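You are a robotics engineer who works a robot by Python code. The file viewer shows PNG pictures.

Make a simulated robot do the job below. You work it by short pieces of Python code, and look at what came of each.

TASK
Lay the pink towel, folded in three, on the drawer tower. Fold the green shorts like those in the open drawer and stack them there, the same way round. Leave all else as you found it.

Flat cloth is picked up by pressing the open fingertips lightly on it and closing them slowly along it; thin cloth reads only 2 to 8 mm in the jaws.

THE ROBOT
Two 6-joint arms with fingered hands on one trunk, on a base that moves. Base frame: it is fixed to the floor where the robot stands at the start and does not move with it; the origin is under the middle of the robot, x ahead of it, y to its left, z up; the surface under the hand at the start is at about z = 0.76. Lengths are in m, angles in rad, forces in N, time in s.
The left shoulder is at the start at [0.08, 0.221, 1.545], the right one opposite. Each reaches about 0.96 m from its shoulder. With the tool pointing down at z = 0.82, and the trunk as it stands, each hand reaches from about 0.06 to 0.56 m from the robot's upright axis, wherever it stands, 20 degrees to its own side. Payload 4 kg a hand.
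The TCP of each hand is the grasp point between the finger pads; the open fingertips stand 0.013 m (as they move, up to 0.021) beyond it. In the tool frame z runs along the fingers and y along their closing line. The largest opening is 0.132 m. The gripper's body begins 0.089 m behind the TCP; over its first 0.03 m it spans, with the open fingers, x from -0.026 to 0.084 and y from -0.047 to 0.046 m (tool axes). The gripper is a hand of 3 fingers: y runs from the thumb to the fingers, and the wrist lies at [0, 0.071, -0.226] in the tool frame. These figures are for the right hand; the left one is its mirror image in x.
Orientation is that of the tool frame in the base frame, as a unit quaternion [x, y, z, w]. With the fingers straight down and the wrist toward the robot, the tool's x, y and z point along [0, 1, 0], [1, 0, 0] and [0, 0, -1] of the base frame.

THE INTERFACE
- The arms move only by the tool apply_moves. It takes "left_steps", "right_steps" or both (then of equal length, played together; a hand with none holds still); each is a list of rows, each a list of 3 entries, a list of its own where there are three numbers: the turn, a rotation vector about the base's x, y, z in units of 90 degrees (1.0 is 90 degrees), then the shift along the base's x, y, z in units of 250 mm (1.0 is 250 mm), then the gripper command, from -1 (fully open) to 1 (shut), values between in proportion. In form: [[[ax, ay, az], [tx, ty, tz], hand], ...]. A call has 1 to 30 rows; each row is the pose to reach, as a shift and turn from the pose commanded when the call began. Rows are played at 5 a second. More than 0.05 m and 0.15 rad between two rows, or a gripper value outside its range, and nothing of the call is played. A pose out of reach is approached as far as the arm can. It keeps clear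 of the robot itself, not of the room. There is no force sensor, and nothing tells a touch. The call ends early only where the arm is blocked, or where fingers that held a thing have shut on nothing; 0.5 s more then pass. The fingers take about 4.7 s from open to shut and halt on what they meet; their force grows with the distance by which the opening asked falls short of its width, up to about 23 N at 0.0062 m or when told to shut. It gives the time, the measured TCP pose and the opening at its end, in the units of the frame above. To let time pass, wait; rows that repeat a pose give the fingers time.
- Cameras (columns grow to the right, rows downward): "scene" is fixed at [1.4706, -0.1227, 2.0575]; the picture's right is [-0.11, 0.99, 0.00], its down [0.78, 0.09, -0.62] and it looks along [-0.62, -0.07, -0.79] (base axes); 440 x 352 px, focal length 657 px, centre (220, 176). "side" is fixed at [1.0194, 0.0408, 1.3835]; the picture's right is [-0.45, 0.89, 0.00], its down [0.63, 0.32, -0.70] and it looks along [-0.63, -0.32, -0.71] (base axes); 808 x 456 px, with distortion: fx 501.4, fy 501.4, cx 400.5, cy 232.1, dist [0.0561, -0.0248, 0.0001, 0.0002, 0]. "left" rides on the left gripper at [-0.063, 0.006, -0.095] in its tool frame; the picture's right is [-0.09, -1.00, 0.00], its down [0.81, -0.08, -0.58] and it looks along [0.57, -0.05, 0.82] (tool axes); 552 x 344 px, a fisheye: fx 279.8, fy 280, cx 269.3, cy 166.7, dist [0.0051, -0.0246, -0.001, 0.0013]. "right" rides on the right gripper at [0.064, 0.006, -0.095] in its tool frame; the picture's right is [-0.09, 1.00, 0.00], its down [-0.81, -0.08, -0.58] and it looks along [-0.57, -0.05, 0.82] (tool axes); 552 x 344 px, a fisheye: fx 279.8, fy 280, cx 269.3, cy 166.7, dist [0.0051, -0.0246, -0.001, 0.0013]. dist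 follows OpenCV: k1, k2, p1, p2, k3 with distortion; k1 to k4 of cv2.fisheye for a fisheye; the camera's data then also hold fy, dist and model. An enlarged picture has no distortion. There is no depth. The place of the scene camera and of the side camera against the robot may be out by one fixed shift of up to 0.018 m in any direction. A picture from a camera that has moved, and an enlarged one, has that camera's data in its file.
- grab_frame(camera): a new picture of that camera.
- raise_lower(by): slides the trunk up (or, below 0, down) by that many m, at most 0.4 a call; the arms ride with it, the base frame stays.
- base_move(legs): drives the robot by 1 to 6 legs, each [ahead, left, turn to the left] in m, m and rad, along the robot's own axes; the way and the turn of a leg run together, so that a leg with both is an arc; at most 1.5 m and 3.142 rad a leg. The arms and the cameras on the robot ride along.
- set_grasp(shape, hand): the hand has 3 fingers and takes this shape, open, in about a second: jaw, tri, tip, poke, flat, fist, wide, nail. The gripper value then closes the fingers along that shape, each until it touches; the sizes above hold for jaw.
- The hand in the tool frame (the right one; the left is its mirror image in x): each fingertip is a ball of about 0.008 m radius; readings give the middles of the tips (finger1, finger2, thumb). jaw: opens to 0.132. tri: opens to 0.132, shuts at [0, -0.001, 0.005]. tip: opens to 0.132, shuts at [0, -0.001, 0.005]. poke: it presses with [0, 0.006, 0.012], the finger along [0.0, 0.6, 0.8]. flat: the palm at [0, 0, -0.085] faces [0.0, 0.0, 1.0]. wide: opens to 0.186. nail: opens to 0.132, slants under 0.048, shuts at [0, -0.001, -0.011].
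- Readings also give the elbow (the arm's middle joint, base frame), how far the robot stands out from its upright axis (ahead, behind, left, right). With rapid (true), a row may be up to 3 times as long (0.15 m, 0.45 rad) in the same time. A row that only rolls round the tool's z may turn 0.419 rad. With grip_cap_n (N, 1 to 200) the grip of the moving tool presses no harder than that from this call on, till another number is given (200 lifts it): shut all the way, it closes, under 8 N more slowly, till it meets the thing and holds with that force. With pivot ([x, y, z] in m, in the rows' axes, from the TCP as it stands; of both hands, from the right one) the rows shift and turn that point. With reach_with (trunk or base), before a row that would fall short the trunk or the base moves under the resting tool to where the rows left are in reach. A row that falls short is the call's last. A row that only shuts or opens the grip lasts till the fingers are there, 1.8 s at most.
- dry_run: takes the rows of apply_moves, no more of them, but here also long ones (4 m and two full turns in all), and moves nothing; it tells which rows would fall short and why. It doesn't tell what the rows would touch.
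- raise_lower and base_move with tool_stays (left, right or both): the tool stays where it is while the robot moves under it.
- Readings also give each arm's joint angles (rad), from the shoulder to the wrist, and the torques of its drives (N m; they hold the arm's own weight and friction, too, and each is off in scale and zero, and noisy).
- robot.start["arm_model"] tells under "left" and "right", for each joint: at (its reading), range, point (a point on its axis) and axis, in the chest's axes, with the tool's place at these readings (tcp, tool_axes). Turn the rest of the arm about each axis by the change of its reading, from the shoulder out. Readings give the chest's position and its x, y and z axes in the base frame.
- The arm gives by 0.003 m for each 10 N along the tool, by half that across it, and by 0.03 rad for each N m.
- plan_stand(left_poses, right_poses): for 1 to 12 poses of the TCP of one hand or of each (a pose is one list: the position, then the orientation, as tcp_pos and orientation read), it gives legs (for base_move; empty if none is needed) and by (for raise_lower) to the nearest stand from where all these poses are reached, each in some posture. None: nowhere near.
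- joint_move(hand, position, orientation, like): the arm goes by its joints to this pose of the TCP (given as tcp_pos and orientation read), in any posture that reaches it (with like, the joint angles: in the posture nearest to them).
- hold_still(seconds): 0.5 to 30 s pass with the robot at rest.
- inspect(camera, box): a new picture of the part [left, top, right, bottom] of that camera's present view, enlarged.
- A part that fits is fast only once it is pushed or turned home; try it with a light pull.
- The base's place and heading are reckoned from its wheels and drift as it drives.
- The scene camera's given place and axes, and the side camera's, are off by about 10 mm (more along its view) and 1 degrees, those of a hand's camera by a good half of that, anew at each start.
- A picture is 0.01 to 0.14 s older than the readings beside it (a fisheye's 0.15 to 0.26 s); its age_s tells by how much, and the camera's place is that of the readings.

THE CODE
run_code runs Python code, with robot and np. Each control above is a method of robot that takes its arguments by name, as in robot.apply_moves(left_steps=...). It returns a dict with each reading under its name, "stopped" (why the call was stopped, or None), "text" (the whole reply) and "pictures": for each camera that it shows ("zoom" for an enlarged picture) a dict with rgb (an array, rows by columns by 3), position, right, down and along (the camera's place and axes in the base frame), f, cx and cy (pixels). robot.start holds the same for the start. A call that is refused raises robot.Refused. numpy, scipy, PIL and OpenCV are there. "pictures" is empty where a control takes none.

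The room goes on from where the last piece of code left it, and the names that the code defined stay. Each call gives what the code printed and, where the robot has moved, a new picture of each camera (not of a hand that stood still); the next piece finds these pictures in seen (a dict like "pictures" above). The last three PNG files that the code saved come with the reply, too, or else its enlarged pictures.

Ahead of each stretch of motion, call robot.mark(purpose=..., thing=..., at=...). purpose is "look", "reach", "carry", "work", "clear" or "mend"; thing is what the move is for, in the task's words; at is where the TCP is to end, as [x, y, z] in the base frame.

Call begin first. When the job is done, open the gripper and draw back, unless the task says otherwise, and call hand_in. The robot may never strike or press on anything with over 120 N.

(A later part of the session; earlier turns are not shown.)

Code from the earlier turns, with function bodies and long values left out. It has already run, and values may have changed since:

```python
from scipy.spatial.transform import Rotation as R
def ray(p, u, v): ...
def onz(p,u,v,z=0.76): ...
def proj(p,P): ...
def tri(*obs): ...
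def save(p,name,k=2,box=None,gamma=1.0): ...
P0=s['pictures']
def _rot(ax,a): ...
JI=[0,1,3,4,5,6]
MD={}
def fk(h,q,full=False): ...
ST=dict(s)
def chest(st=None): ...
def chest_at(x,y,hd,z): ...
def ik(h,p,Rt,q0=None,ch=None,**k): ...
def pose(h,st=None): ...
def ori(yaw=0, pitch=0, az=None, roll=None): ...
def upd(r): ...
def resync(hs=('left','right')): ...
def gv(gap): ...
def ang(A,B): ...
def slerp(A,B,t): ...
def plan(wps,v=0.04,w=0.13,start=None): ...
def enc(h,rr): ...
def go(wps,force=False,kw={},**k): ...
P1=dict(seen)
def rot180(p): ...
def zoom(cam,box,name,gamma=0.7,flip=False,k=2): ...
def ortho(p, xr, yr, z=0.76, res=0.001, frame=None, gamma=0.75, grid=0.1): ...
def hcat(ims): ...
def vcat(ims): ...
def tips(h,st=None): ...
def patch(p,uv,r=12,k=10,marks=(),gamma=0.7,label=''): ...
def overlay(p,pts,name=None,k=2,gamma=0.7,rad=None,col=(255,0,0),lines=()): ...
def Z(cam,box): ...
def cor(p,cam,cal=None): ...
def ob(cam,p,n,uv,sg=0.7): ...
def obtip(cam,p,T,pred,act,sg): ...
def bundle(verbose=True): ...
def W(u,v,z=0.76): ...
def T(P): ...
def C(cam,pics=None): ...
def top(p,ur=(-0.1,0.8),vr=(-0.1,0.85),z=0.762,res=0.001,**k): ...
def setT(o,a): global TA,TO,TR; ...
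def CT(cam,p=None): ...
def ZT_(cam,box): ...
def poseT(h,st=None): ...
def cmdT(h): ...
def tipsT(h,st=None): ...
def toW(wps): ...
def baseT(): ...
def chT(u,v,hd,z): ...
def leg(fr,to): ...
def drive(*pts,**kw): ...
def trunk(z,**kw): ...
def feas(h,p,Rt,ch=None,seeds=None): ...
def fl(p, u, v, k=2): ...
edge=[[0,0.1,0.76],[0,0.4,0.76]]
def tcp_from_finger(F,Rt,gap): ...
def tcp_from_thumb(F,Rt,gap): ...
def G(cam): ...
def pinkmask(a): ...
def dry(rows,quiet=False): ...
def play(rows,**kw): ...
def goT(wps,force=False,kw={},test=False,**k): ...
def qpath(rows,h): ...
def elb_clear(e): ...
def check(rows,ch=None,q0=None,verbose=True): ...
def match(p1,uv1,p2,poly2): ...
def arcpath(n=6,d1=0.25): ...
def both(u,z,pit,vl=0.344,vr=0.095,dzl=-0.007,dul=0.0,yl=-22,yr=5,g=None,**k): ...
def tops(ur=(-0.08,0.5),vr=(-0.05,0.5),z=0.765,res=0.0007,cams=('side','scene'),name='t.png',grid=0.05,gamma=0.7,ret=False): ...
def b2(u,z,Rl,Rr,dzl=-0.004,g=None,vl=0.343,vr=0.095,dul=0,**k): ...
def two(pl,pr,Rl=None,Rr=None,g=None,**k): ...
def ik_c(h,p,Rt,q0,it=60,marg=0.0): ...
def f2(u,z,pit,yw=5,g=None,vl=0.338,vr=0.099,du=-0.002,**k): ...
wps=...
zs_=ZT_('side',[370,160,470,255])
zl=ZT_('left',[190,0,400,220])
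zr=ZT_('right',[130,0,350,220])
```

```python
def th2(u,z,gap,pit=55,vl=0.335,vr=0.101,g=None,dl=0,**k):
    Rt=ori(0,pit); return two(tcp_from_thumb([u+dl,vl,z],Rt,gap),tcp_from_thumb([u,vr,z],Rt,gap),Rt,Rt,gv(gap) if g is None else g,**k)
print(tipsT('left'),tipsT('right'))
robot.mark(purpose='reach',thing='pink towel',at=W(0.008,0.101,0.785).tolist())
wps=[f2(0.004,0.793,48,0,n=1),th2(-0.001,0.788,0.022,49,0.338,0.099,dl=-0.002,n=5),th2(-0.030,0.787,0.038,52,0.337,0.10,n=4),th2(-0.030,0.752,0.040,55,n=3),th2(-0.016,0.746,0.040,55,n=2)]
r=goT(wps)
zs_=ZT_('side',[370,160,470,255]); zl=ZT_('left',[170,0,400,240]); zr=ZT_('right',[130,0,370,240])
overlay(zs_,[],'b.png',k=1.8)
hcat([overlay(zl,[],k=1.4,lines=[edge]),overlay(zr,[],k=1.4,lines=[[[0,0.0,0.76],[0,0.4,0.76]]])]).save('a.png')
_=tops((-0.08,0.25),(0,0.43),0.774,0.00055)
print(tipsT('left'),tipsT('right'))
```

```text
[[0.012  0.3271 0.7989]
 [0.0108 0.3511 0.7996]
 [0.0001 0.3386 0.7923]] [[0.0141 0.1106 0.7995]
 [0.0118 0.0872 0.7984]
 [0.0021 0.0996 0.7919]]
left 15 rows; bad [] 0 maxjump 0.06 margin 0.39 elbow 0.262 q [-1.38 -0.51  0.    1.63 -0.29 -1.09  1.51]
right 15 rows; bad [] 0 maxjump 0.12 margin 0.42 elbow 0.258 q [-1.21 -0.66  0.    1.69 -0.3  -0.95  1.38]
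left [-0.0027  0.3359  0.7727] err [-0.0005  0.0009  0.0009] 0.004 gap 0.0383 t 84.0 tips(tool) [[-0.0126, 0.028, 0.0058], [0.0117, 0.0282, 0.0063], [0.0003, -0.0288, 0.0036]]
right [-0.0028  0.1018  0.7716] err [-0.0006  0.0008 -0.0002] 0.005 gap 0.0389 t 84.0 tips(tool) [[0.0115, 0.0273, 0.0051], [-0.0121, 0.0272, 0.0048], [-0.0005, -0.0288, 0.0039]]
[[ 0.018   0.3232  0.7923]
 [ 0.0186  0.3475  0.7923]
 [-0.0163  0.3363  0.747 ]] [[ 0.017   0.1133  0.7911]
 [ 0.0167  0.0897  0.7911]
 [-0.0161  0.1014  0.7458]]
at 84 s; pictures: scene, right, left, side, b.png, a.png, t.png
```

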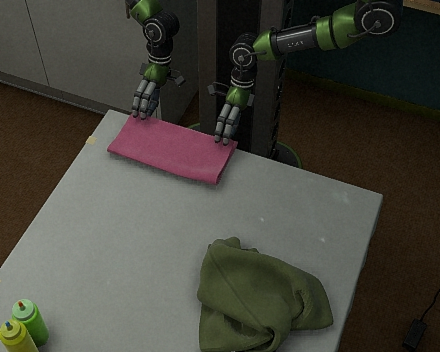

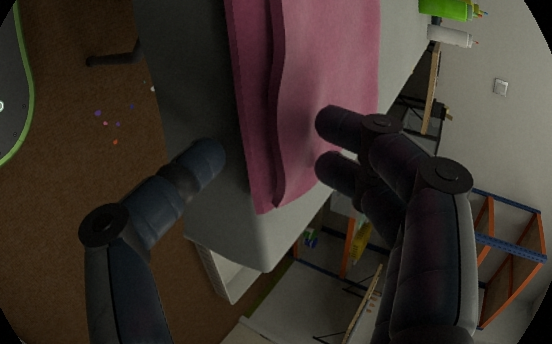

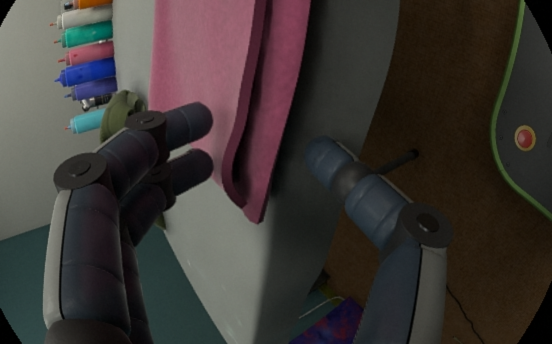

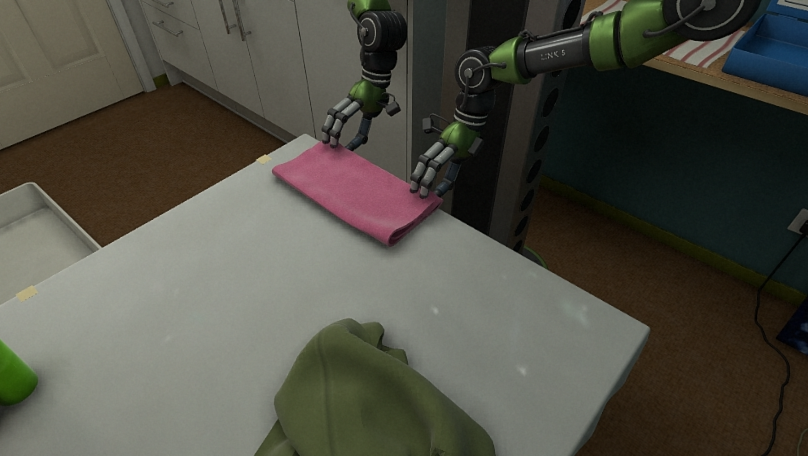

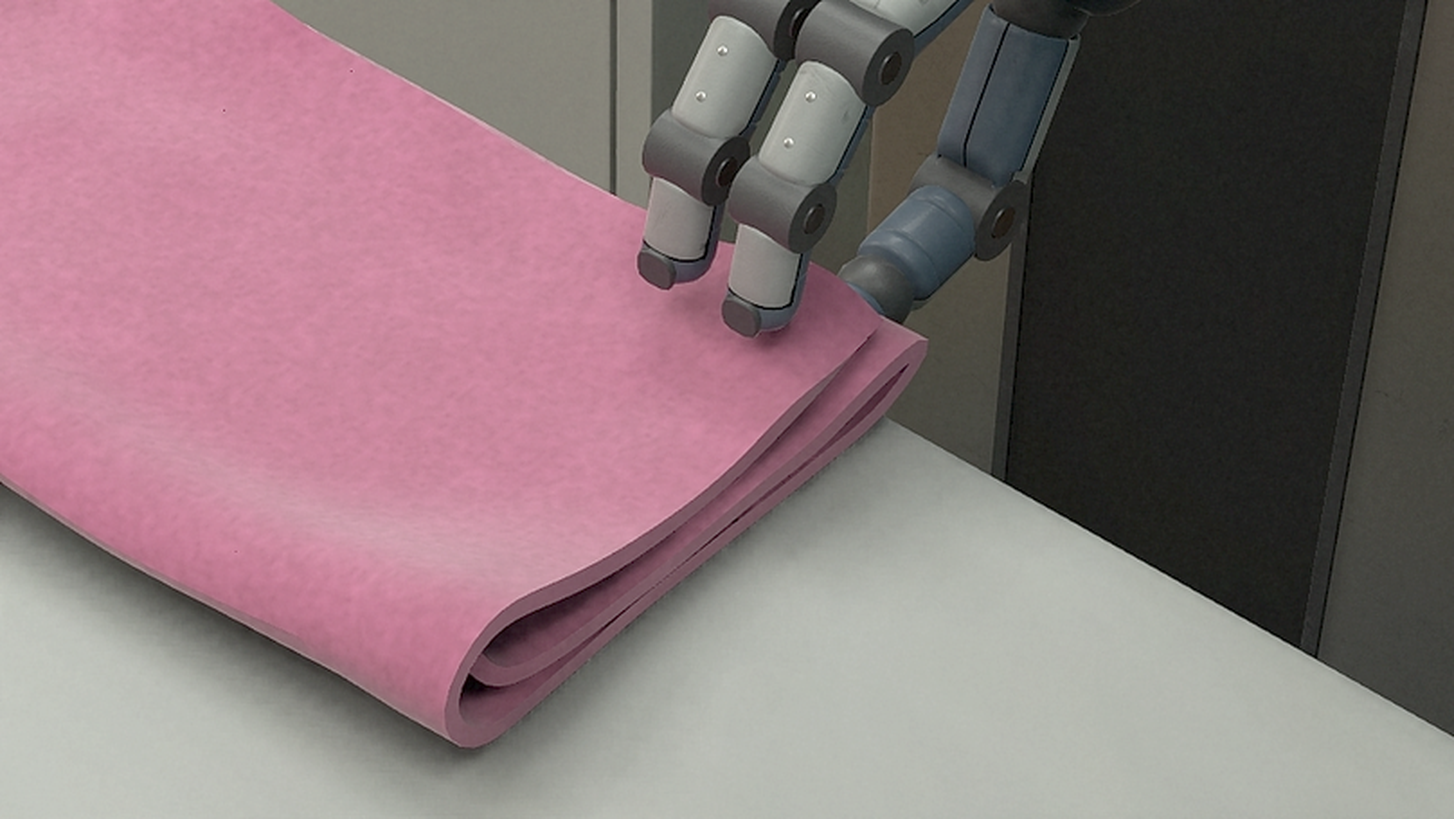

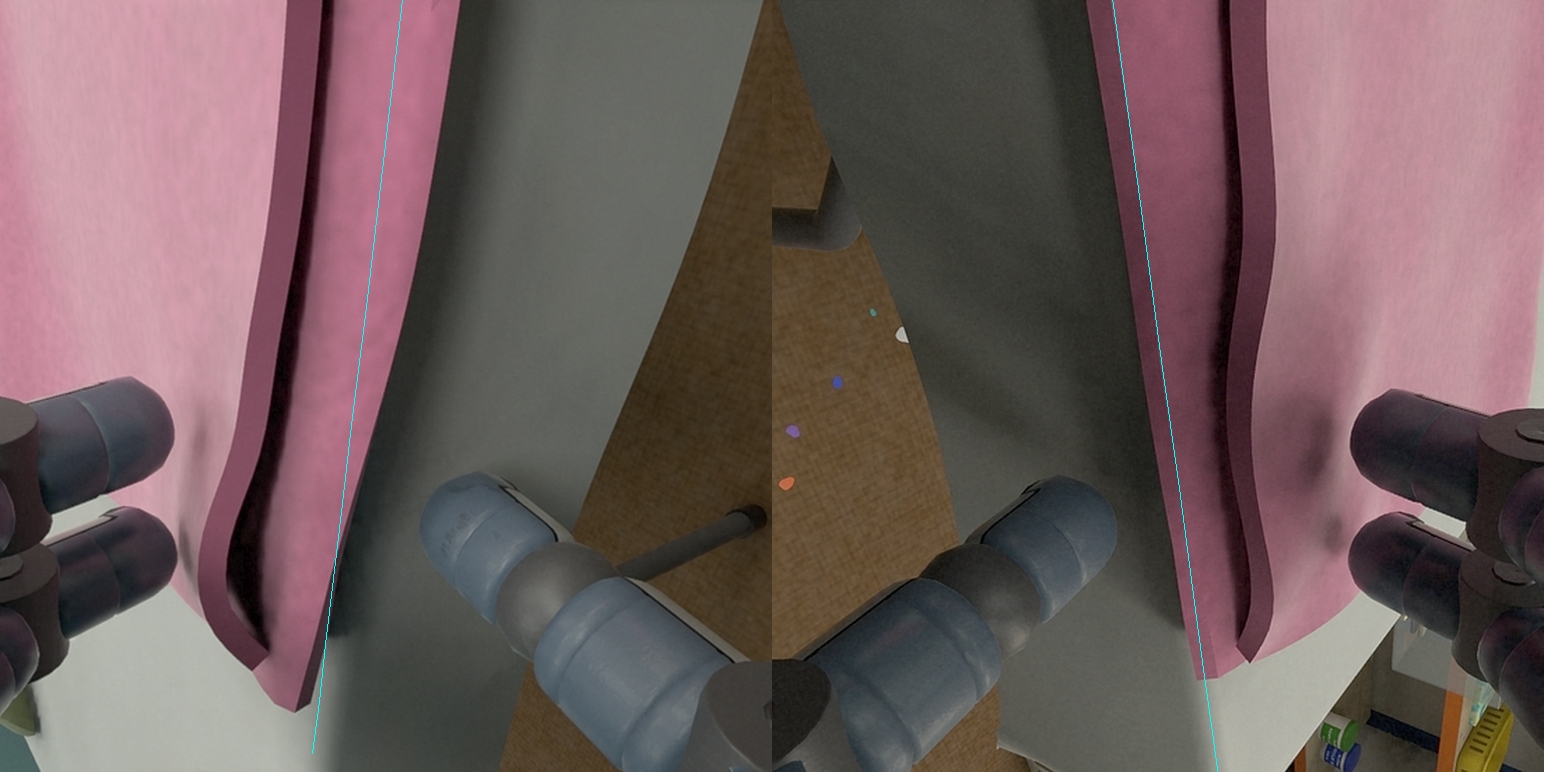

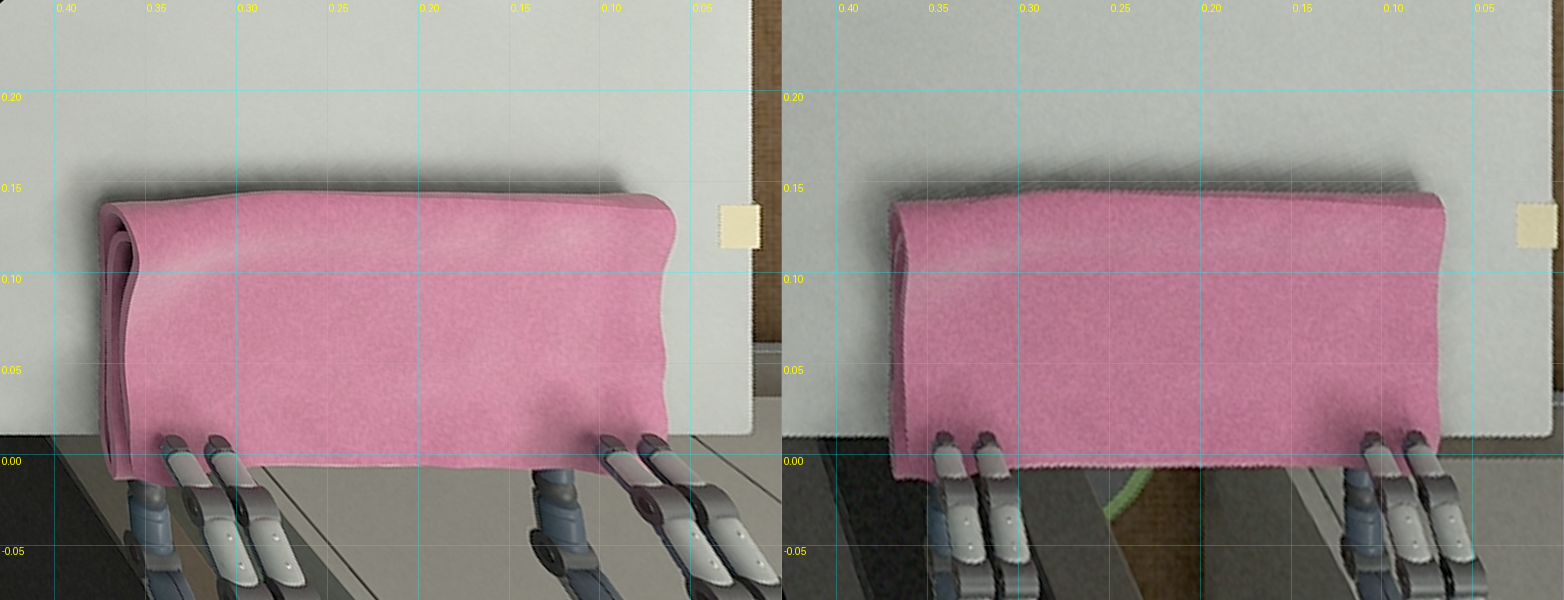

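```python
wps=[th2(-0.012,0.753,0.034,n=2),th2(-0.0098,0.762,0.027,n=2),th2(-0.004,0.7688,0.022,n=2),th2(0.003,0.771,0.016,n=2),th2(0.006,0.772,0.009,g=gv(0.008),n=2),th2(0.006,0.773,0.005,g=1.0,n=2),{'n':2}]
r=goT(wps)
zs_=ZT_('side',[370,160,470,255]); zl=ZT_('left',[170,0,400,240]); zr=ZT_('right',[130,0,370,240])
overlay(zs_,[],'b.png',k=1.8)
hcat([overlay(zl,[],k=1.4),overlay(zr,[],k=1.4)]).save('a.png')
```

```text
left 14 rows; bad [] 0 maxjump 0.03 margin 0.49 elbow 0.265 q [-1.3  -0.52  0.    1.68 -0.28 -1.1   1.42]
right 14 rows; bad [] 0 maxjump 0.07 margin 0.47 elbow 0.277 q [-1.06 -0.67  0.    1.73 -0.28 -0.95  1.22]
left [0.0095 0.3362 0.7853] err [-0.0003  0.0012  0.0009] 0.006 gap 0.0109 t 97.5 tips(tool) [[-0.012, 0.0102, 0.004], [0.0116, 0.0091, 0.0039], [0.0004, -0.0078, 0.0009]]
right [0.0011 0.1006 0.7861] err [-0.0086 -0.0004  0.0017] 0.017 gap 0.0257 t 97.5 tips(tool) [[0.0123, 0.016, 0.0041], [-0.0122, 0.0158, 0.0038], [0.0002, -0.0223, 0.003]]
at 98 s; pictures: scene, right, left, side, b.png, a.png
```

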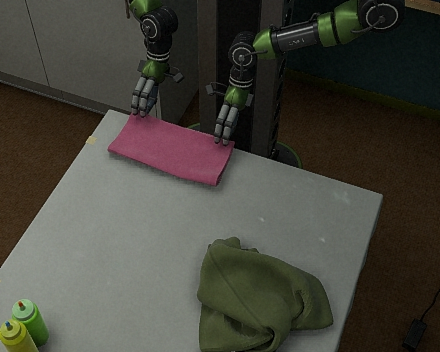

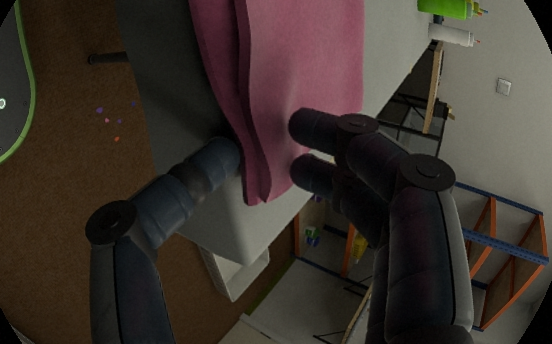

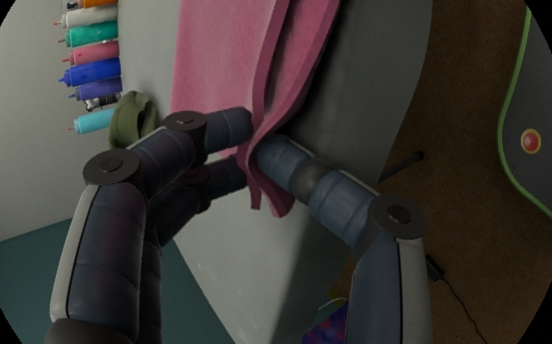

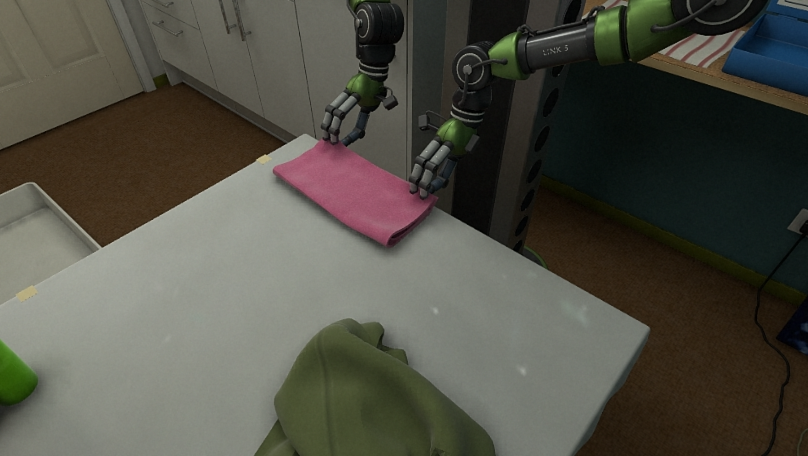

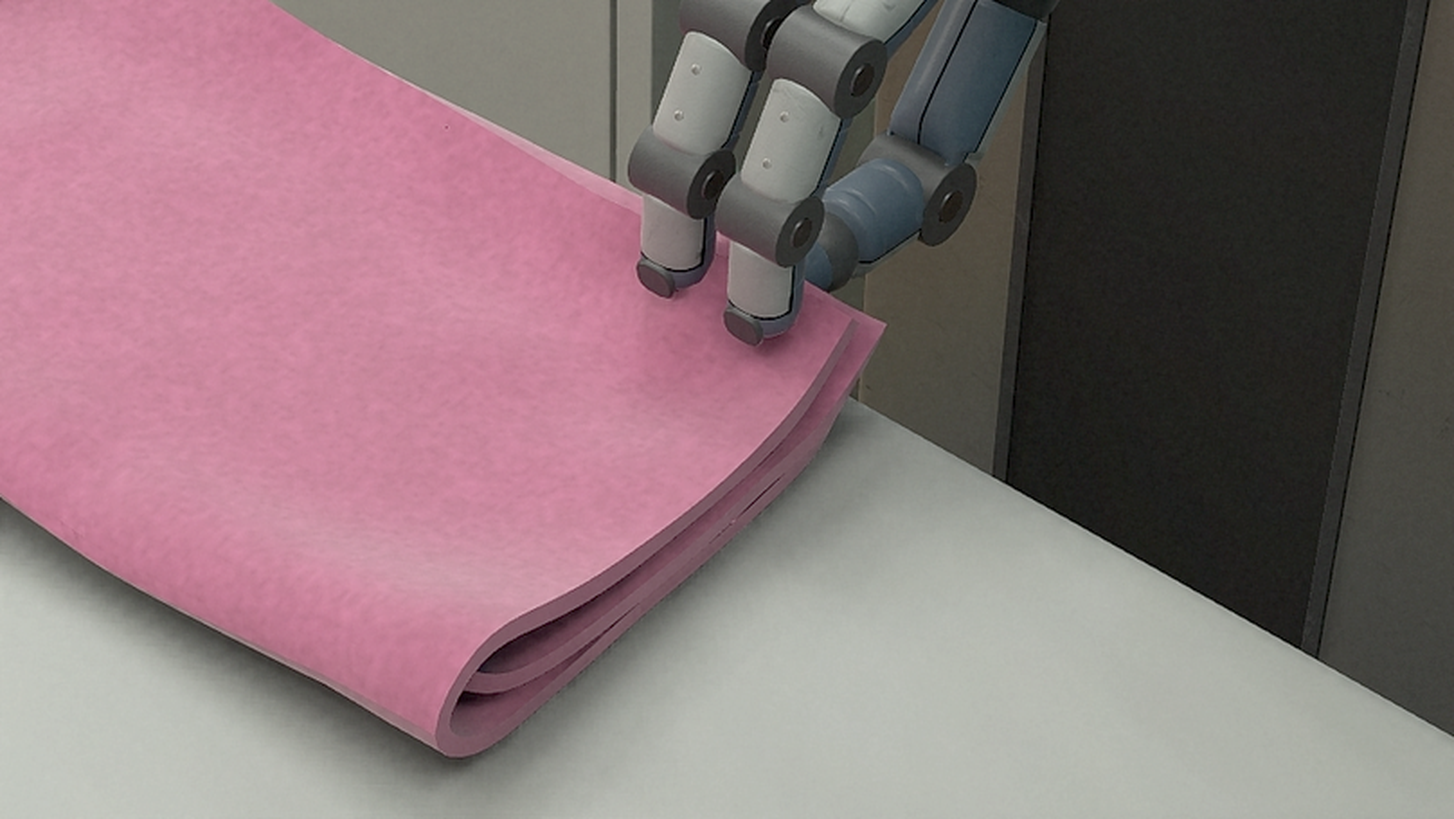

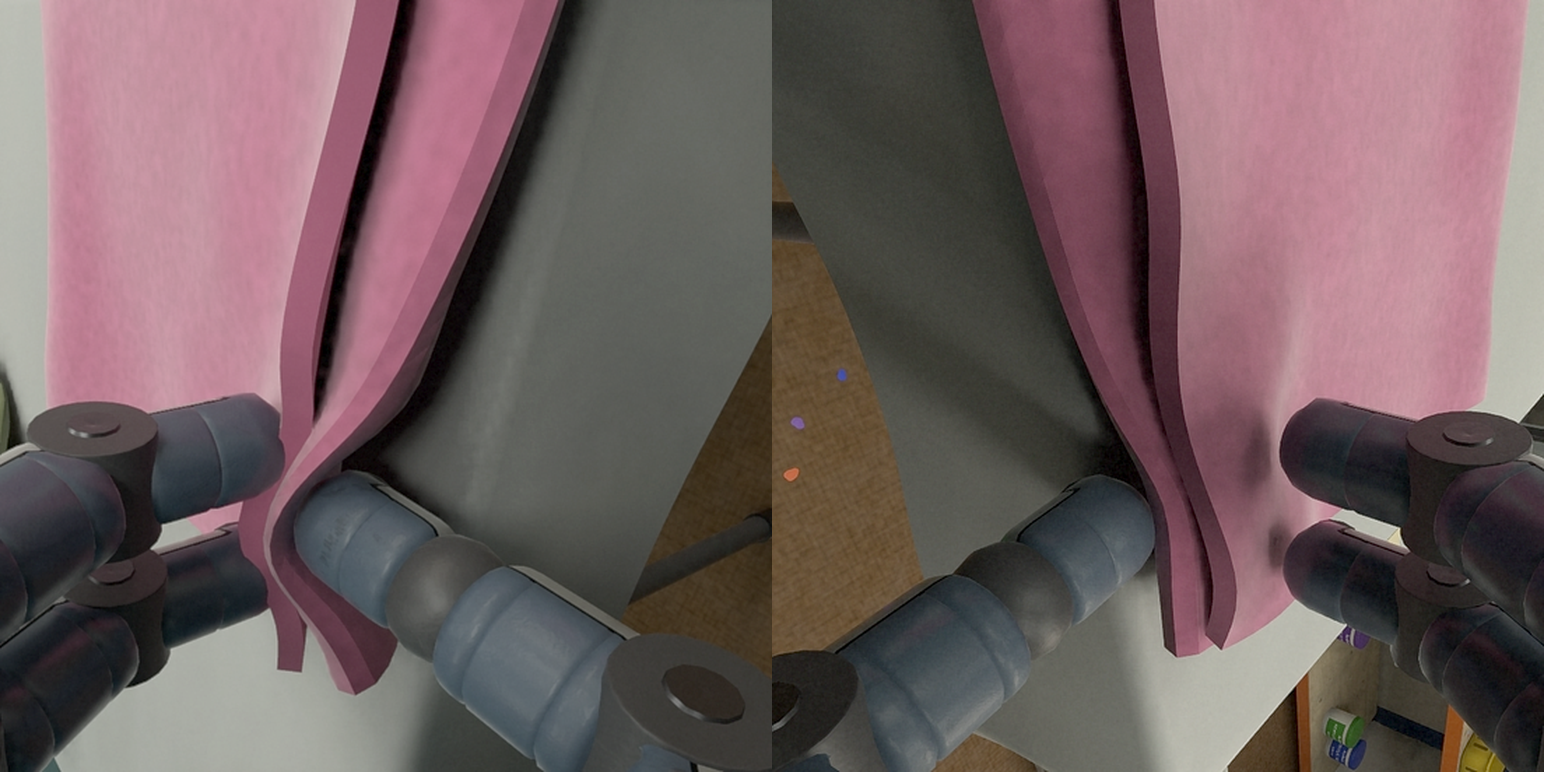

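```python
print(r['text']); print(tipsT('left'),tipsT('right'))
```

```text
time: 97.5
left_tcp_pos: [0.3912, -0.246, 0.7853]
left_orientation: [0.702, 0.54, 0.284, 0.367]
left_finger_gap: 0.0109
left_shape: jaw
left_fingertips: [[-0.012, 0.0102, 0.004], [0.0116, 0.0091, 0.0039], [0.0004, -0.0078, 0.0009]]
left_joint angles: [-1.309, -0.525, 0.0, 1.681, -0.286, -1.105, 1.428]
left_joint torques: [1.03, -2.77, 0.45, 3.92, -0.24, 0.06, 0.07]
left_elbow: [0.25, 0.088, 1.144]
right_tcp_pos: [0.3232, -0.4717, 0.7861]
right_orientation: [0.706, 0.543, 0.278, 0.359]
right_finger_gap: 0.0257
right_shape: jaw
right_fingertips: [[0.0123, 0.016, 0.0041], [-0.0122, 0.0158, 0.0038], [0.0002, -0.0223, 0.003]]
right_joint angles: [-1.138, -0.681, 0.0, 1.752, -0.265, -0.984, 1.281]
right_joint torques: [2.35, -1.45, -2.28, 9.66, -3.71, 0.14, 0.3]
right_elbow: [0.01, -0.655, 1.173]
left joints allow a turn about the tool's z of: [2.967, -0.873]
right joints allow a turn about the tool's z of: [0.873, -1.92]
trunk travel left (down, up): [-0.741, 0.099]
robot x, y, heading: [0.1223, -0.2603, -0.25]
stands out: [0.29, 0.29, 0.45, 0.49]
chest position: [0.1158, -0.2599, 1.4877]
chest axes: [[0.968, -0.2508, 0.0022], [0.2508, 0.968, -0.0002], [-0.002, 0.0007, 1.0]]
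[[0.0186 0.3242 0.7914]
 [0.0179 0.3478 0.7906]
 [0.0058 0.3366 0.7784]] [[ 0.0139  0.1129  0.7967]
 [ 0.0135  0.0884  0.7966]
 [-0.0095  0.1009  0.7663]]
at 98 s; pictures: none, as the robot has not moved
```

```python
robot.mark(purpose='mend',thing='pink towel',at=W(0.009,0.101,0.787).tolist())
Rt=ori(0,55)
wps=[{'right':([0.0005,0.101,0.7845],Rt,gv(0.027)),'n':2},
     {'right':(tcp_from_thumb([-0.007,0.101,0.7745],Rt,0.023),Rt,gv(0.023)),'n':2},
     {'right':(tcp_from_thumb([0.003,0.101,0.7755],Rt,0.017),Rt,gv(0.017)),'n':2},
     {'right':(tcp_from_thumb([0.007,0.101,0.775],Rt,0.005),Rt,1.0),'n':4},{'n':2}]
r=goT(wps)
print(tipsT('right'),ST['right_joint torques'])
zr=ZT_('right',[130,0,370,240]); overlay(zr,[],'a.png',k=1.4)
```

```text
right 12 rows; bad [] 0 maxjump 0.06 margin 0.46 elbow 0.274 q [-1.02 -0.67  0.    1.74 -0.27 -0.95  1.17]
right [0.0097 0.1012 0.7872] err [-0.0011  0.0002  0.0008] 0.003 gap 0.0129 t 101.8 tips(tool) [[0.0117, 0.01, 0.003], [-0.0121, 0.0087, 0.0031], [0.0002, -0.0103, 0.0009]]
[[0.0179 0.1129 0.7937]
 [0.0172 0.0891 0.7925]
 [0.0045 0.1014 0.7782]] [-0.14, -3.95, -1.58, 8.88, -0.35, -0.25, 0.18]
at 102 s; pictures: scene, right, side, a.png
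```

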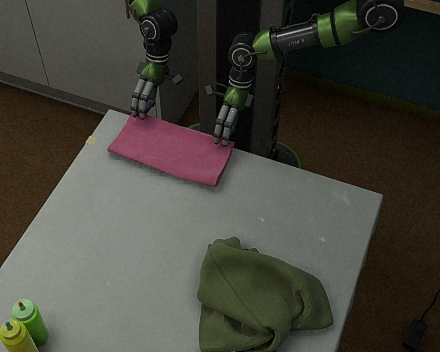

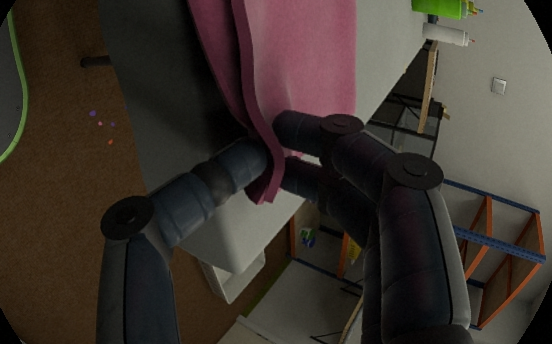

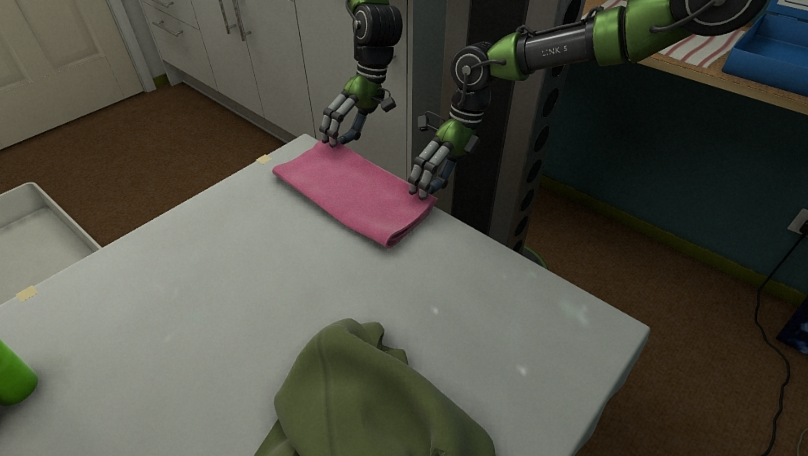

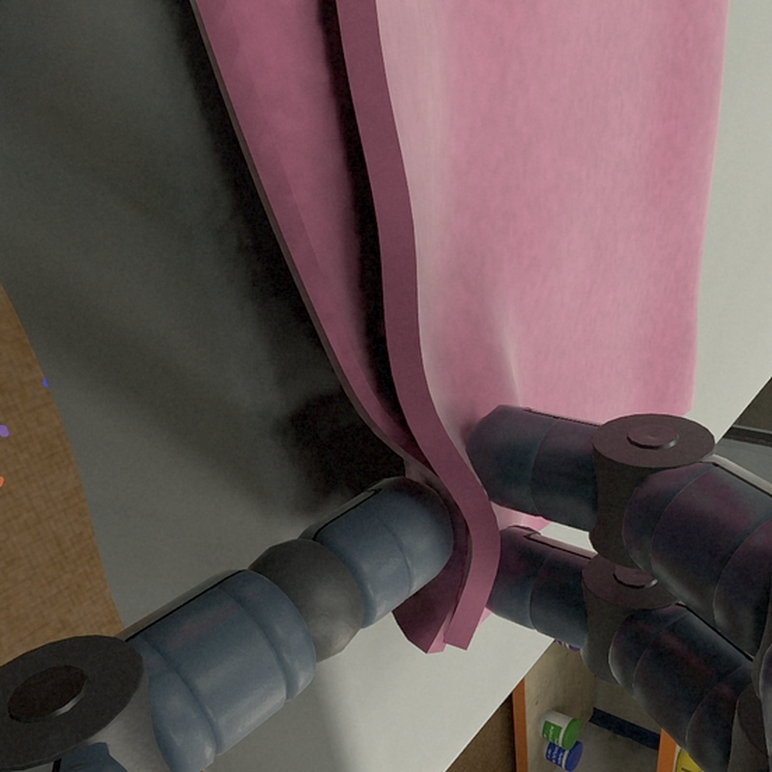

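```python
def c2(u,z,pit,vl=0.336,vr=0.101,g=None,**k): return two([u,vl,z],[u,vr,z],ori(0,pit),ori(0,pit),g,**k)
robot.mark(purpose='carry',thing='pink towel',at=W(1.27,-0.76,0.90).tolist())
wps=[c2(0.018,0.81,53,v=0.009),c2(0.055,0.865,47,v=0.015),c2(0.11,0.915,42,v=0.018),c2(0.17,1.0,45,v=0.025)]
r=goT(wps)
zs_=ZT_('side',[200,30,440,230]); overlay(zs_,[],'b.png',k=1.6)
```

```text
left 18 rows; bad [] 0 maxjump 0.09 margin 0.12 elbow 0.156 q [-0.54 -0.26  0.    2.21 -0.05 -1.88  0.52]
right 18 rows; bad [] 0 maxjump 0.13 margin 0.15 elbow 0.132 q [-0.28 -0.34  0.    2.28 -0.02 -1.85  0.27]
left [0.17   0.3365 1.0002] err [-0.      0.0005  0.0002] 0.005 gap 0.0106 t 106.9 tips(tool) [[-0.012, 0.0102, 0.004], [0.0116, 0.0091, 0.0039], [0.0, -0.0096, 0.0003]]
right [0.17   0.1013 1.    ] err [0.     0.0003 0.    ] 0.004 gap 0.0116 t 106.9 tips(tool) [[0.0124, 0.0094, 0.0027], [-0.0123, 0.0079, 0.0033], [0.0002, -0.0103, 0.0009]]
at 107 s; pictures: scene, right, left, side, b.png
```

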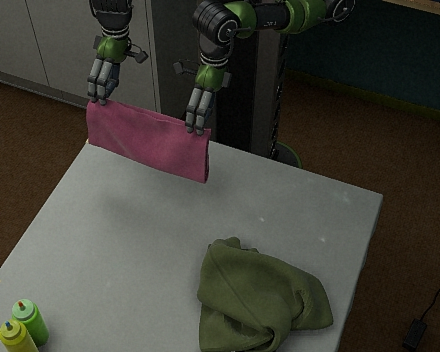

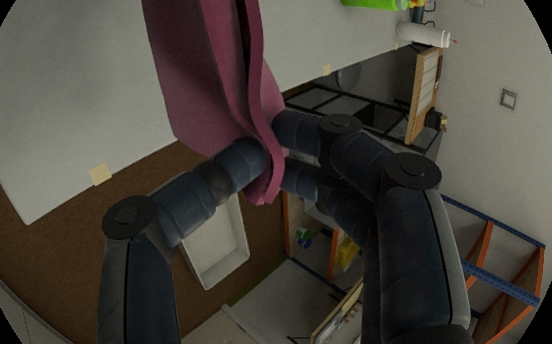

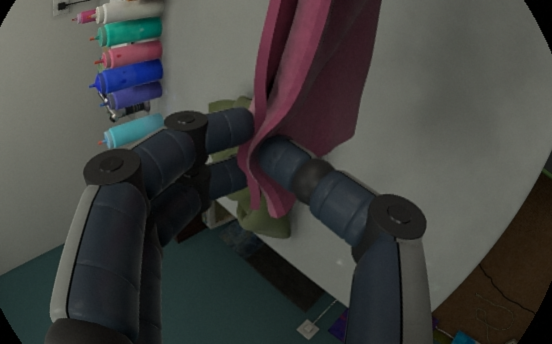

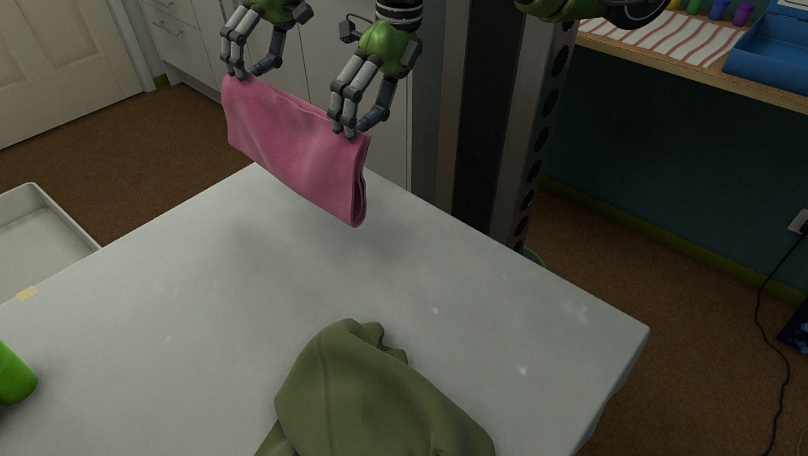

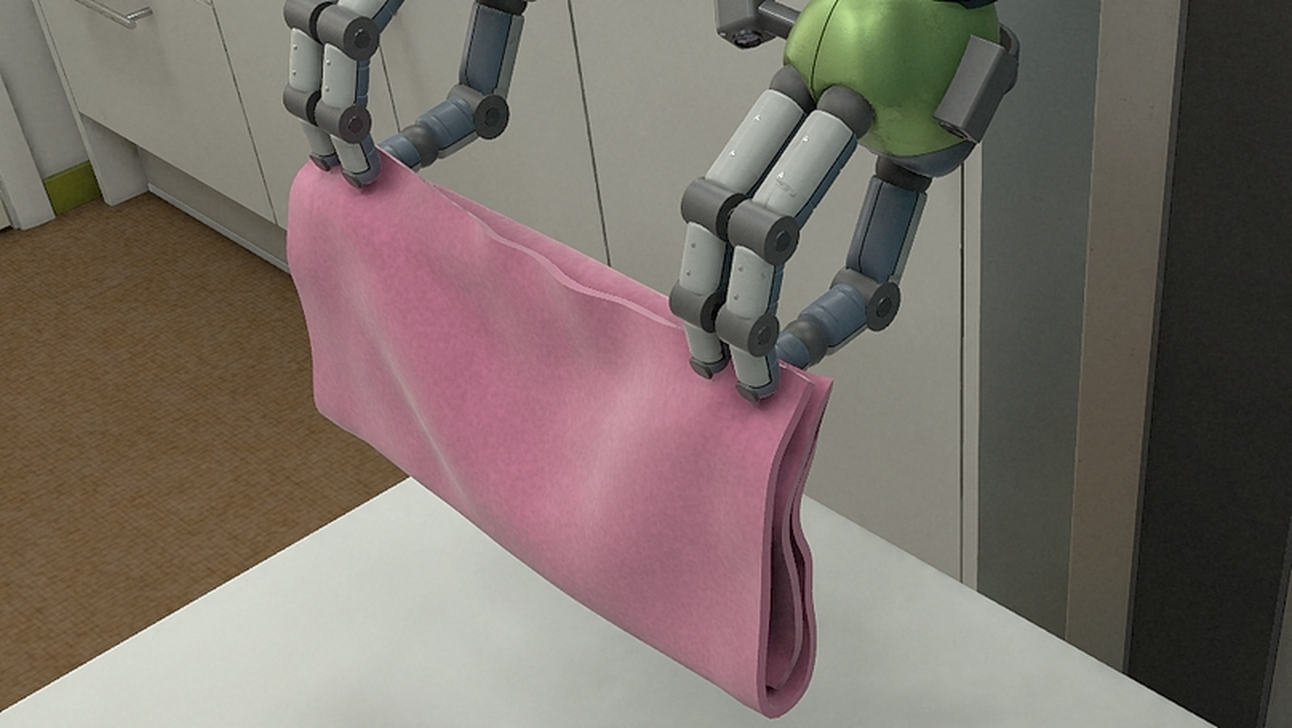

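```python
s1=CT('side',P1['side']); c1=CT('scene',P1['scene'])
print('handle bottom',tri((s1,387.5,67),(c1,128.5,18)))
print('door corner',onz(c1,157.5,119.7,0.1),'side panel foot',onz(c1,217,58,0))
p0r=CT('right',P0['right']); print('panel foot',onz(p0r,108,68,0),onz(p0r,108,65,0))
o,d=ray(s1,387.5,67); print('handle on plane u=-0.465',o+d*(-0.465-o[0])/d[0]); o,d=ray(s1,385.5,7); print(o+d*(-0.465-o[0])/d[0])
gs=G('side'); b=baseT(); Rb=_rot([0,0,1],np.radians(b[2]))
def B2T(x,y,z): return np.array([b[0],b[1],0])+Rb@np.array([x,y,z])
L=[[B2T(x,0.13,0.3),B2T(x,0.13,1.3)] for x in(-0.055,-0.15,-0.235,-0.29)]
overlay(gs,[],'a.png',k=2,lines=L,gamma=0.55)
overlay(G('scene'),[],'b.png',k=3,lines=L,gamma=0.55)
```

```text
handle bottom (array([-0.4577, -0.1798,  0.6721]), [0.0019, 0.0019])
door corner [-0.54   -0.1566  0.1   ] side panel foot [-1.0689 -0.1102  0.    ]
panel foot [-0.4926 -0.1279  0.    ] [-0.4921 -0.1153 -0.    ]
handle on plane u=-0.465 [-0.465  -0.1844  0.669 ]
[-0.465  -0.1857  0.8394]
at 108 s; pictures: a.png, b.png
```

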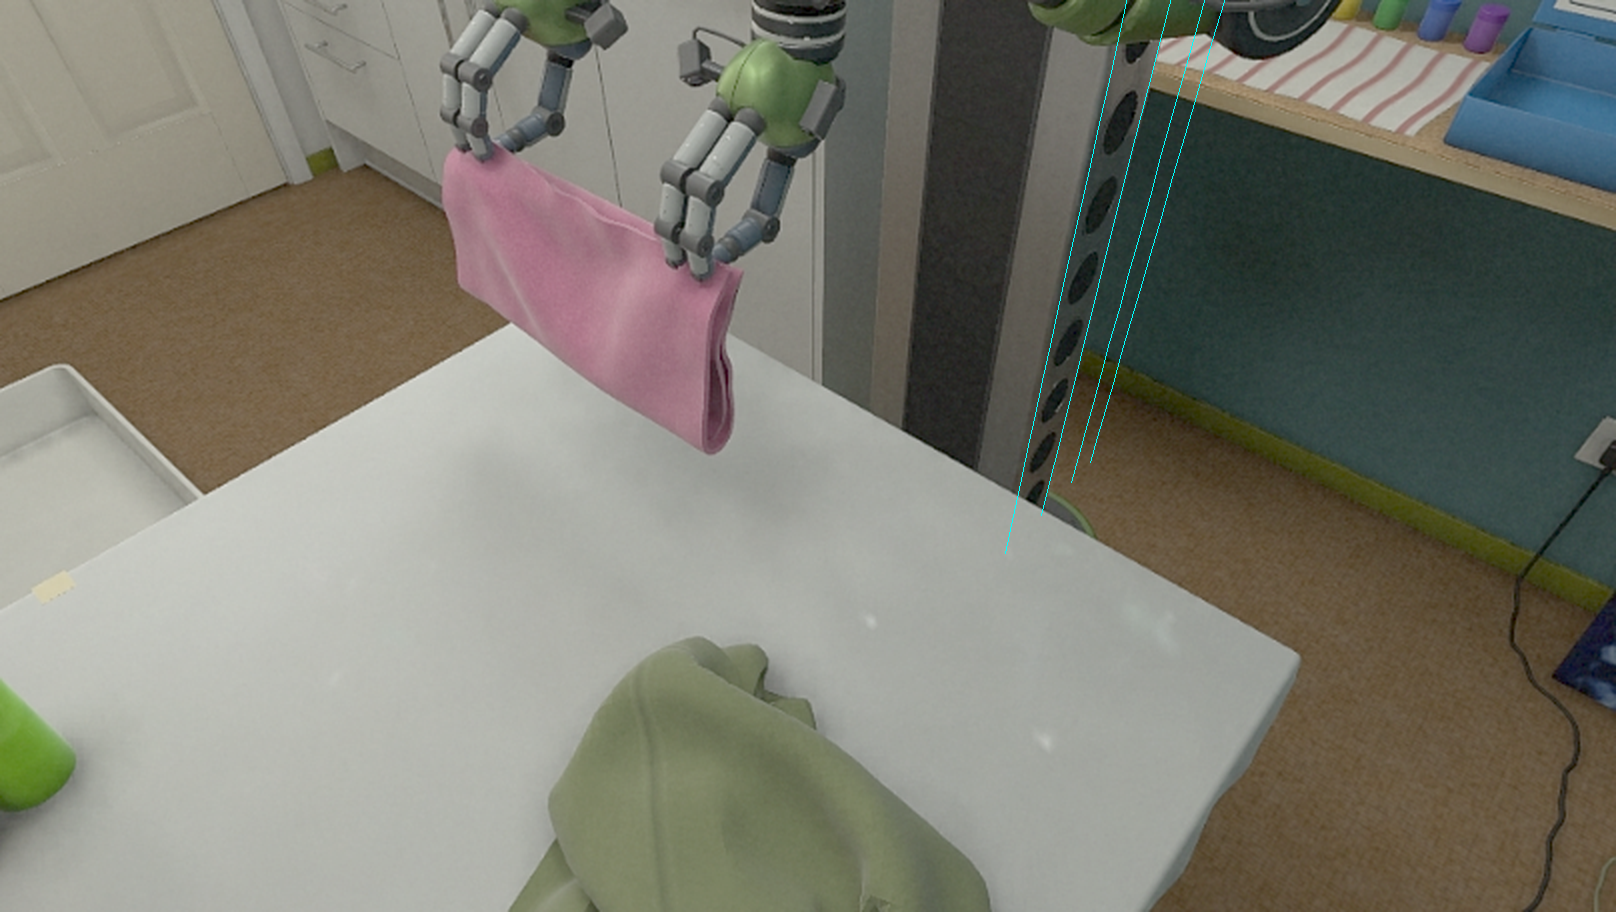

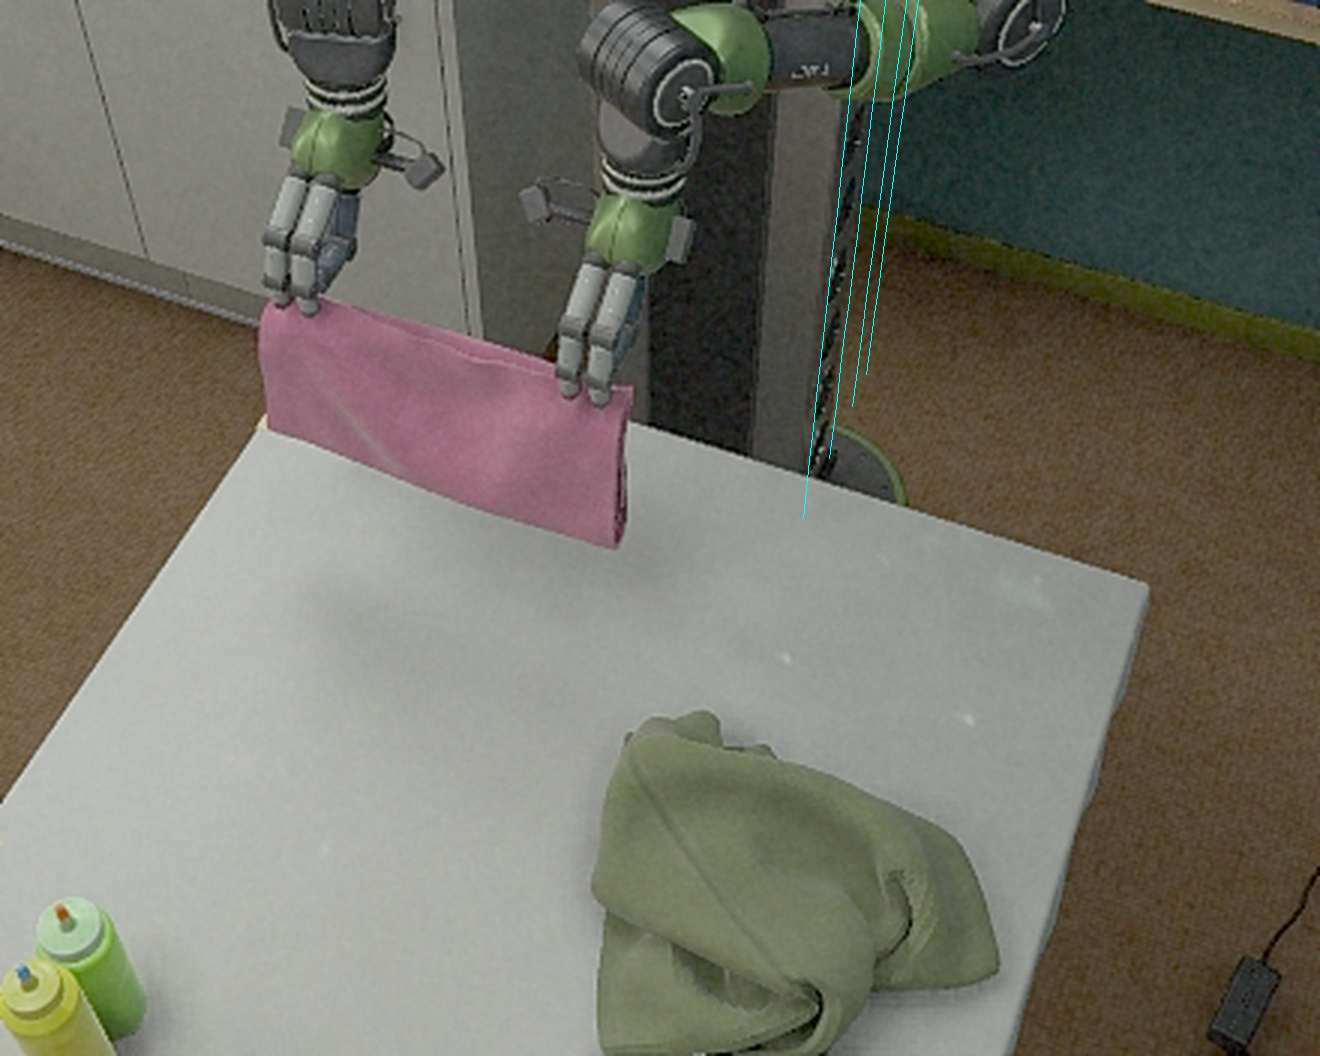

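```python
robot.mark(purpose='carry',thing='pink towel',at=W(1.27,-0.76,0.90).tolist())
trunk(1.572)
r=drive([-0.135,-0.05,0],[0.08,-0.32,0],[0.72,-0.36,-15])
print(r['text'])
```

```text
chest [0.1197, -0.2614, 1.5725] None
base [  0.7237  -0.3719 -15.6841] stopped None t 117.8
time: 117.8
left_tcp_pos: [1.3082, -1.2565, 1.0848]
left_orientation: [0.804, 0.456, 0.188, 0.333]
left_finger_gap: 0.0106
left_shape: jaw
left_fingertips: [[-0.012, 0.0102, 0.004], [0.0123, 0.0075, 0.0032], [0.0, -0.0079, 0.0011]]
left_joint angles: [-0.536, -0.267, 0.0, 2.227, -0.044, -1.885, 0.513]
left_joint torques: [0.72, 2.19, 0.13, 6.36, -0.06, 0.19, 0.1]
left_elbow: [1.055, -0.909, 1.201]
right_tcp_pos: [1.1875, -1.4581, 1.0843]
right_orientation: [0.803, 0.456, 0.188, 0.333]
right_finger_gap: 0.0112
right_shape: jaw
right_fingertips: [[0.0124, 0.0094, 0.0027], [-0.0123, 0.0079, 0.0033], [0.0002, -0.0103, 0.0009]]
right_joint angles: [-0.297, -0.353, 0.0, 2.29, -0.03, -1.854, 0.291]
right_joint torques: [-0.58, 1.46, -1.64, 10.73, -0.15, -0.16, 0.09]
right_elbow: [0.769, -1.322, 1.207]
trunk travel left (down, up): [-0.825, 0.015]
robot x, y, heading: [0.9018, -1.1125, -0.531]
stands out: [0.44, 0.29, 0.33, 0.31]
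chest position: [0.9048, -1.1145, 1.5721]
chest axes: [[0.8611, -0.5084, -0.0006], [0.5084, 0.8611, 0.0002], [0.0004, -0.0005, 1.0]]
at 118 s; pictures: scene, right, left, side
```

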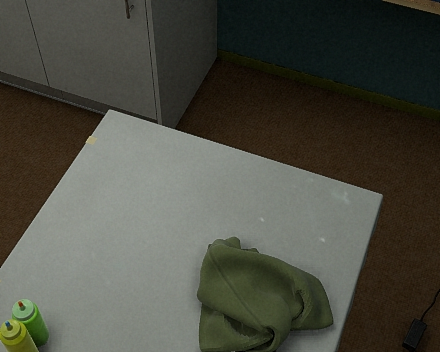

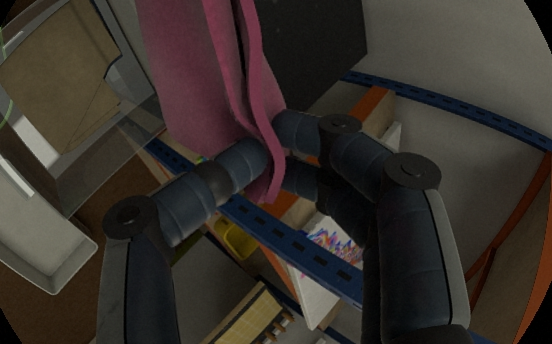

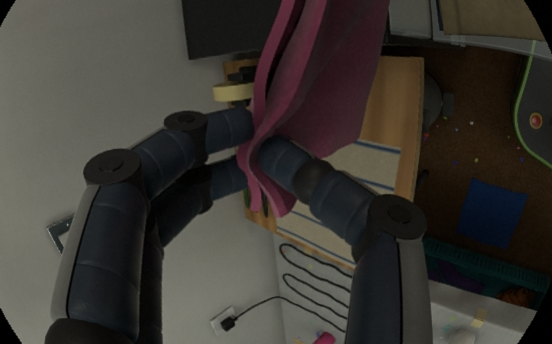

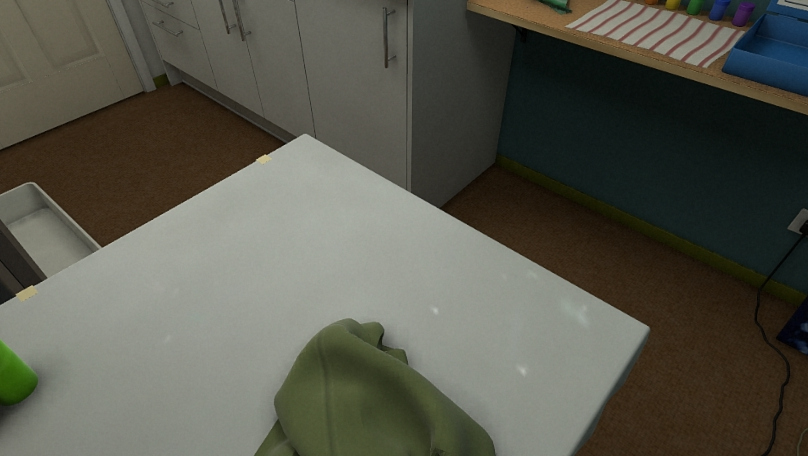

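```python
P4=dict(seen); ST4=dict(ST)
def boxl(u0,u1,v0,v1,z): return [[u0,v0,z],[u1,v0,z],[u1,v1,z],[u0,v1,z],[u0,v0,z]]
TL=[boxl(1.18,1.58,-0.84,-0.447,0.877),boxl(0.876,1.18,-0.819,-0.461,0.65),boxl(0.88,1.24,-0.817,-0.463,0.447),[[1.18,-0.447,0],[1.18,-0.447,0.877]],[[1.18,-0.84,0],[1.18,-0.84,0.877]],[[1.123,-0.9,0],[1.123,-0.9,1.3]],boxl(0.335,0.705,-1.27,-0.70,0.145),boxl(0,1.52,0,0.758,0.76)]
gr,gl=G('right'),G('left')
overlay(gr,[],'a.png',k=2.6,lines=TL,gamma=0.55); overlay(gl,[],'b.png',k=2.6,lines=TL,gamma=0.55)
zsmp=ZT_('right',[0,0,150,170]); overlay(zsmp,[],'c.png',k=2.2,gamma=0.55)
```

```text
at 118 s; pictures: a.png, b.png, c.png
```

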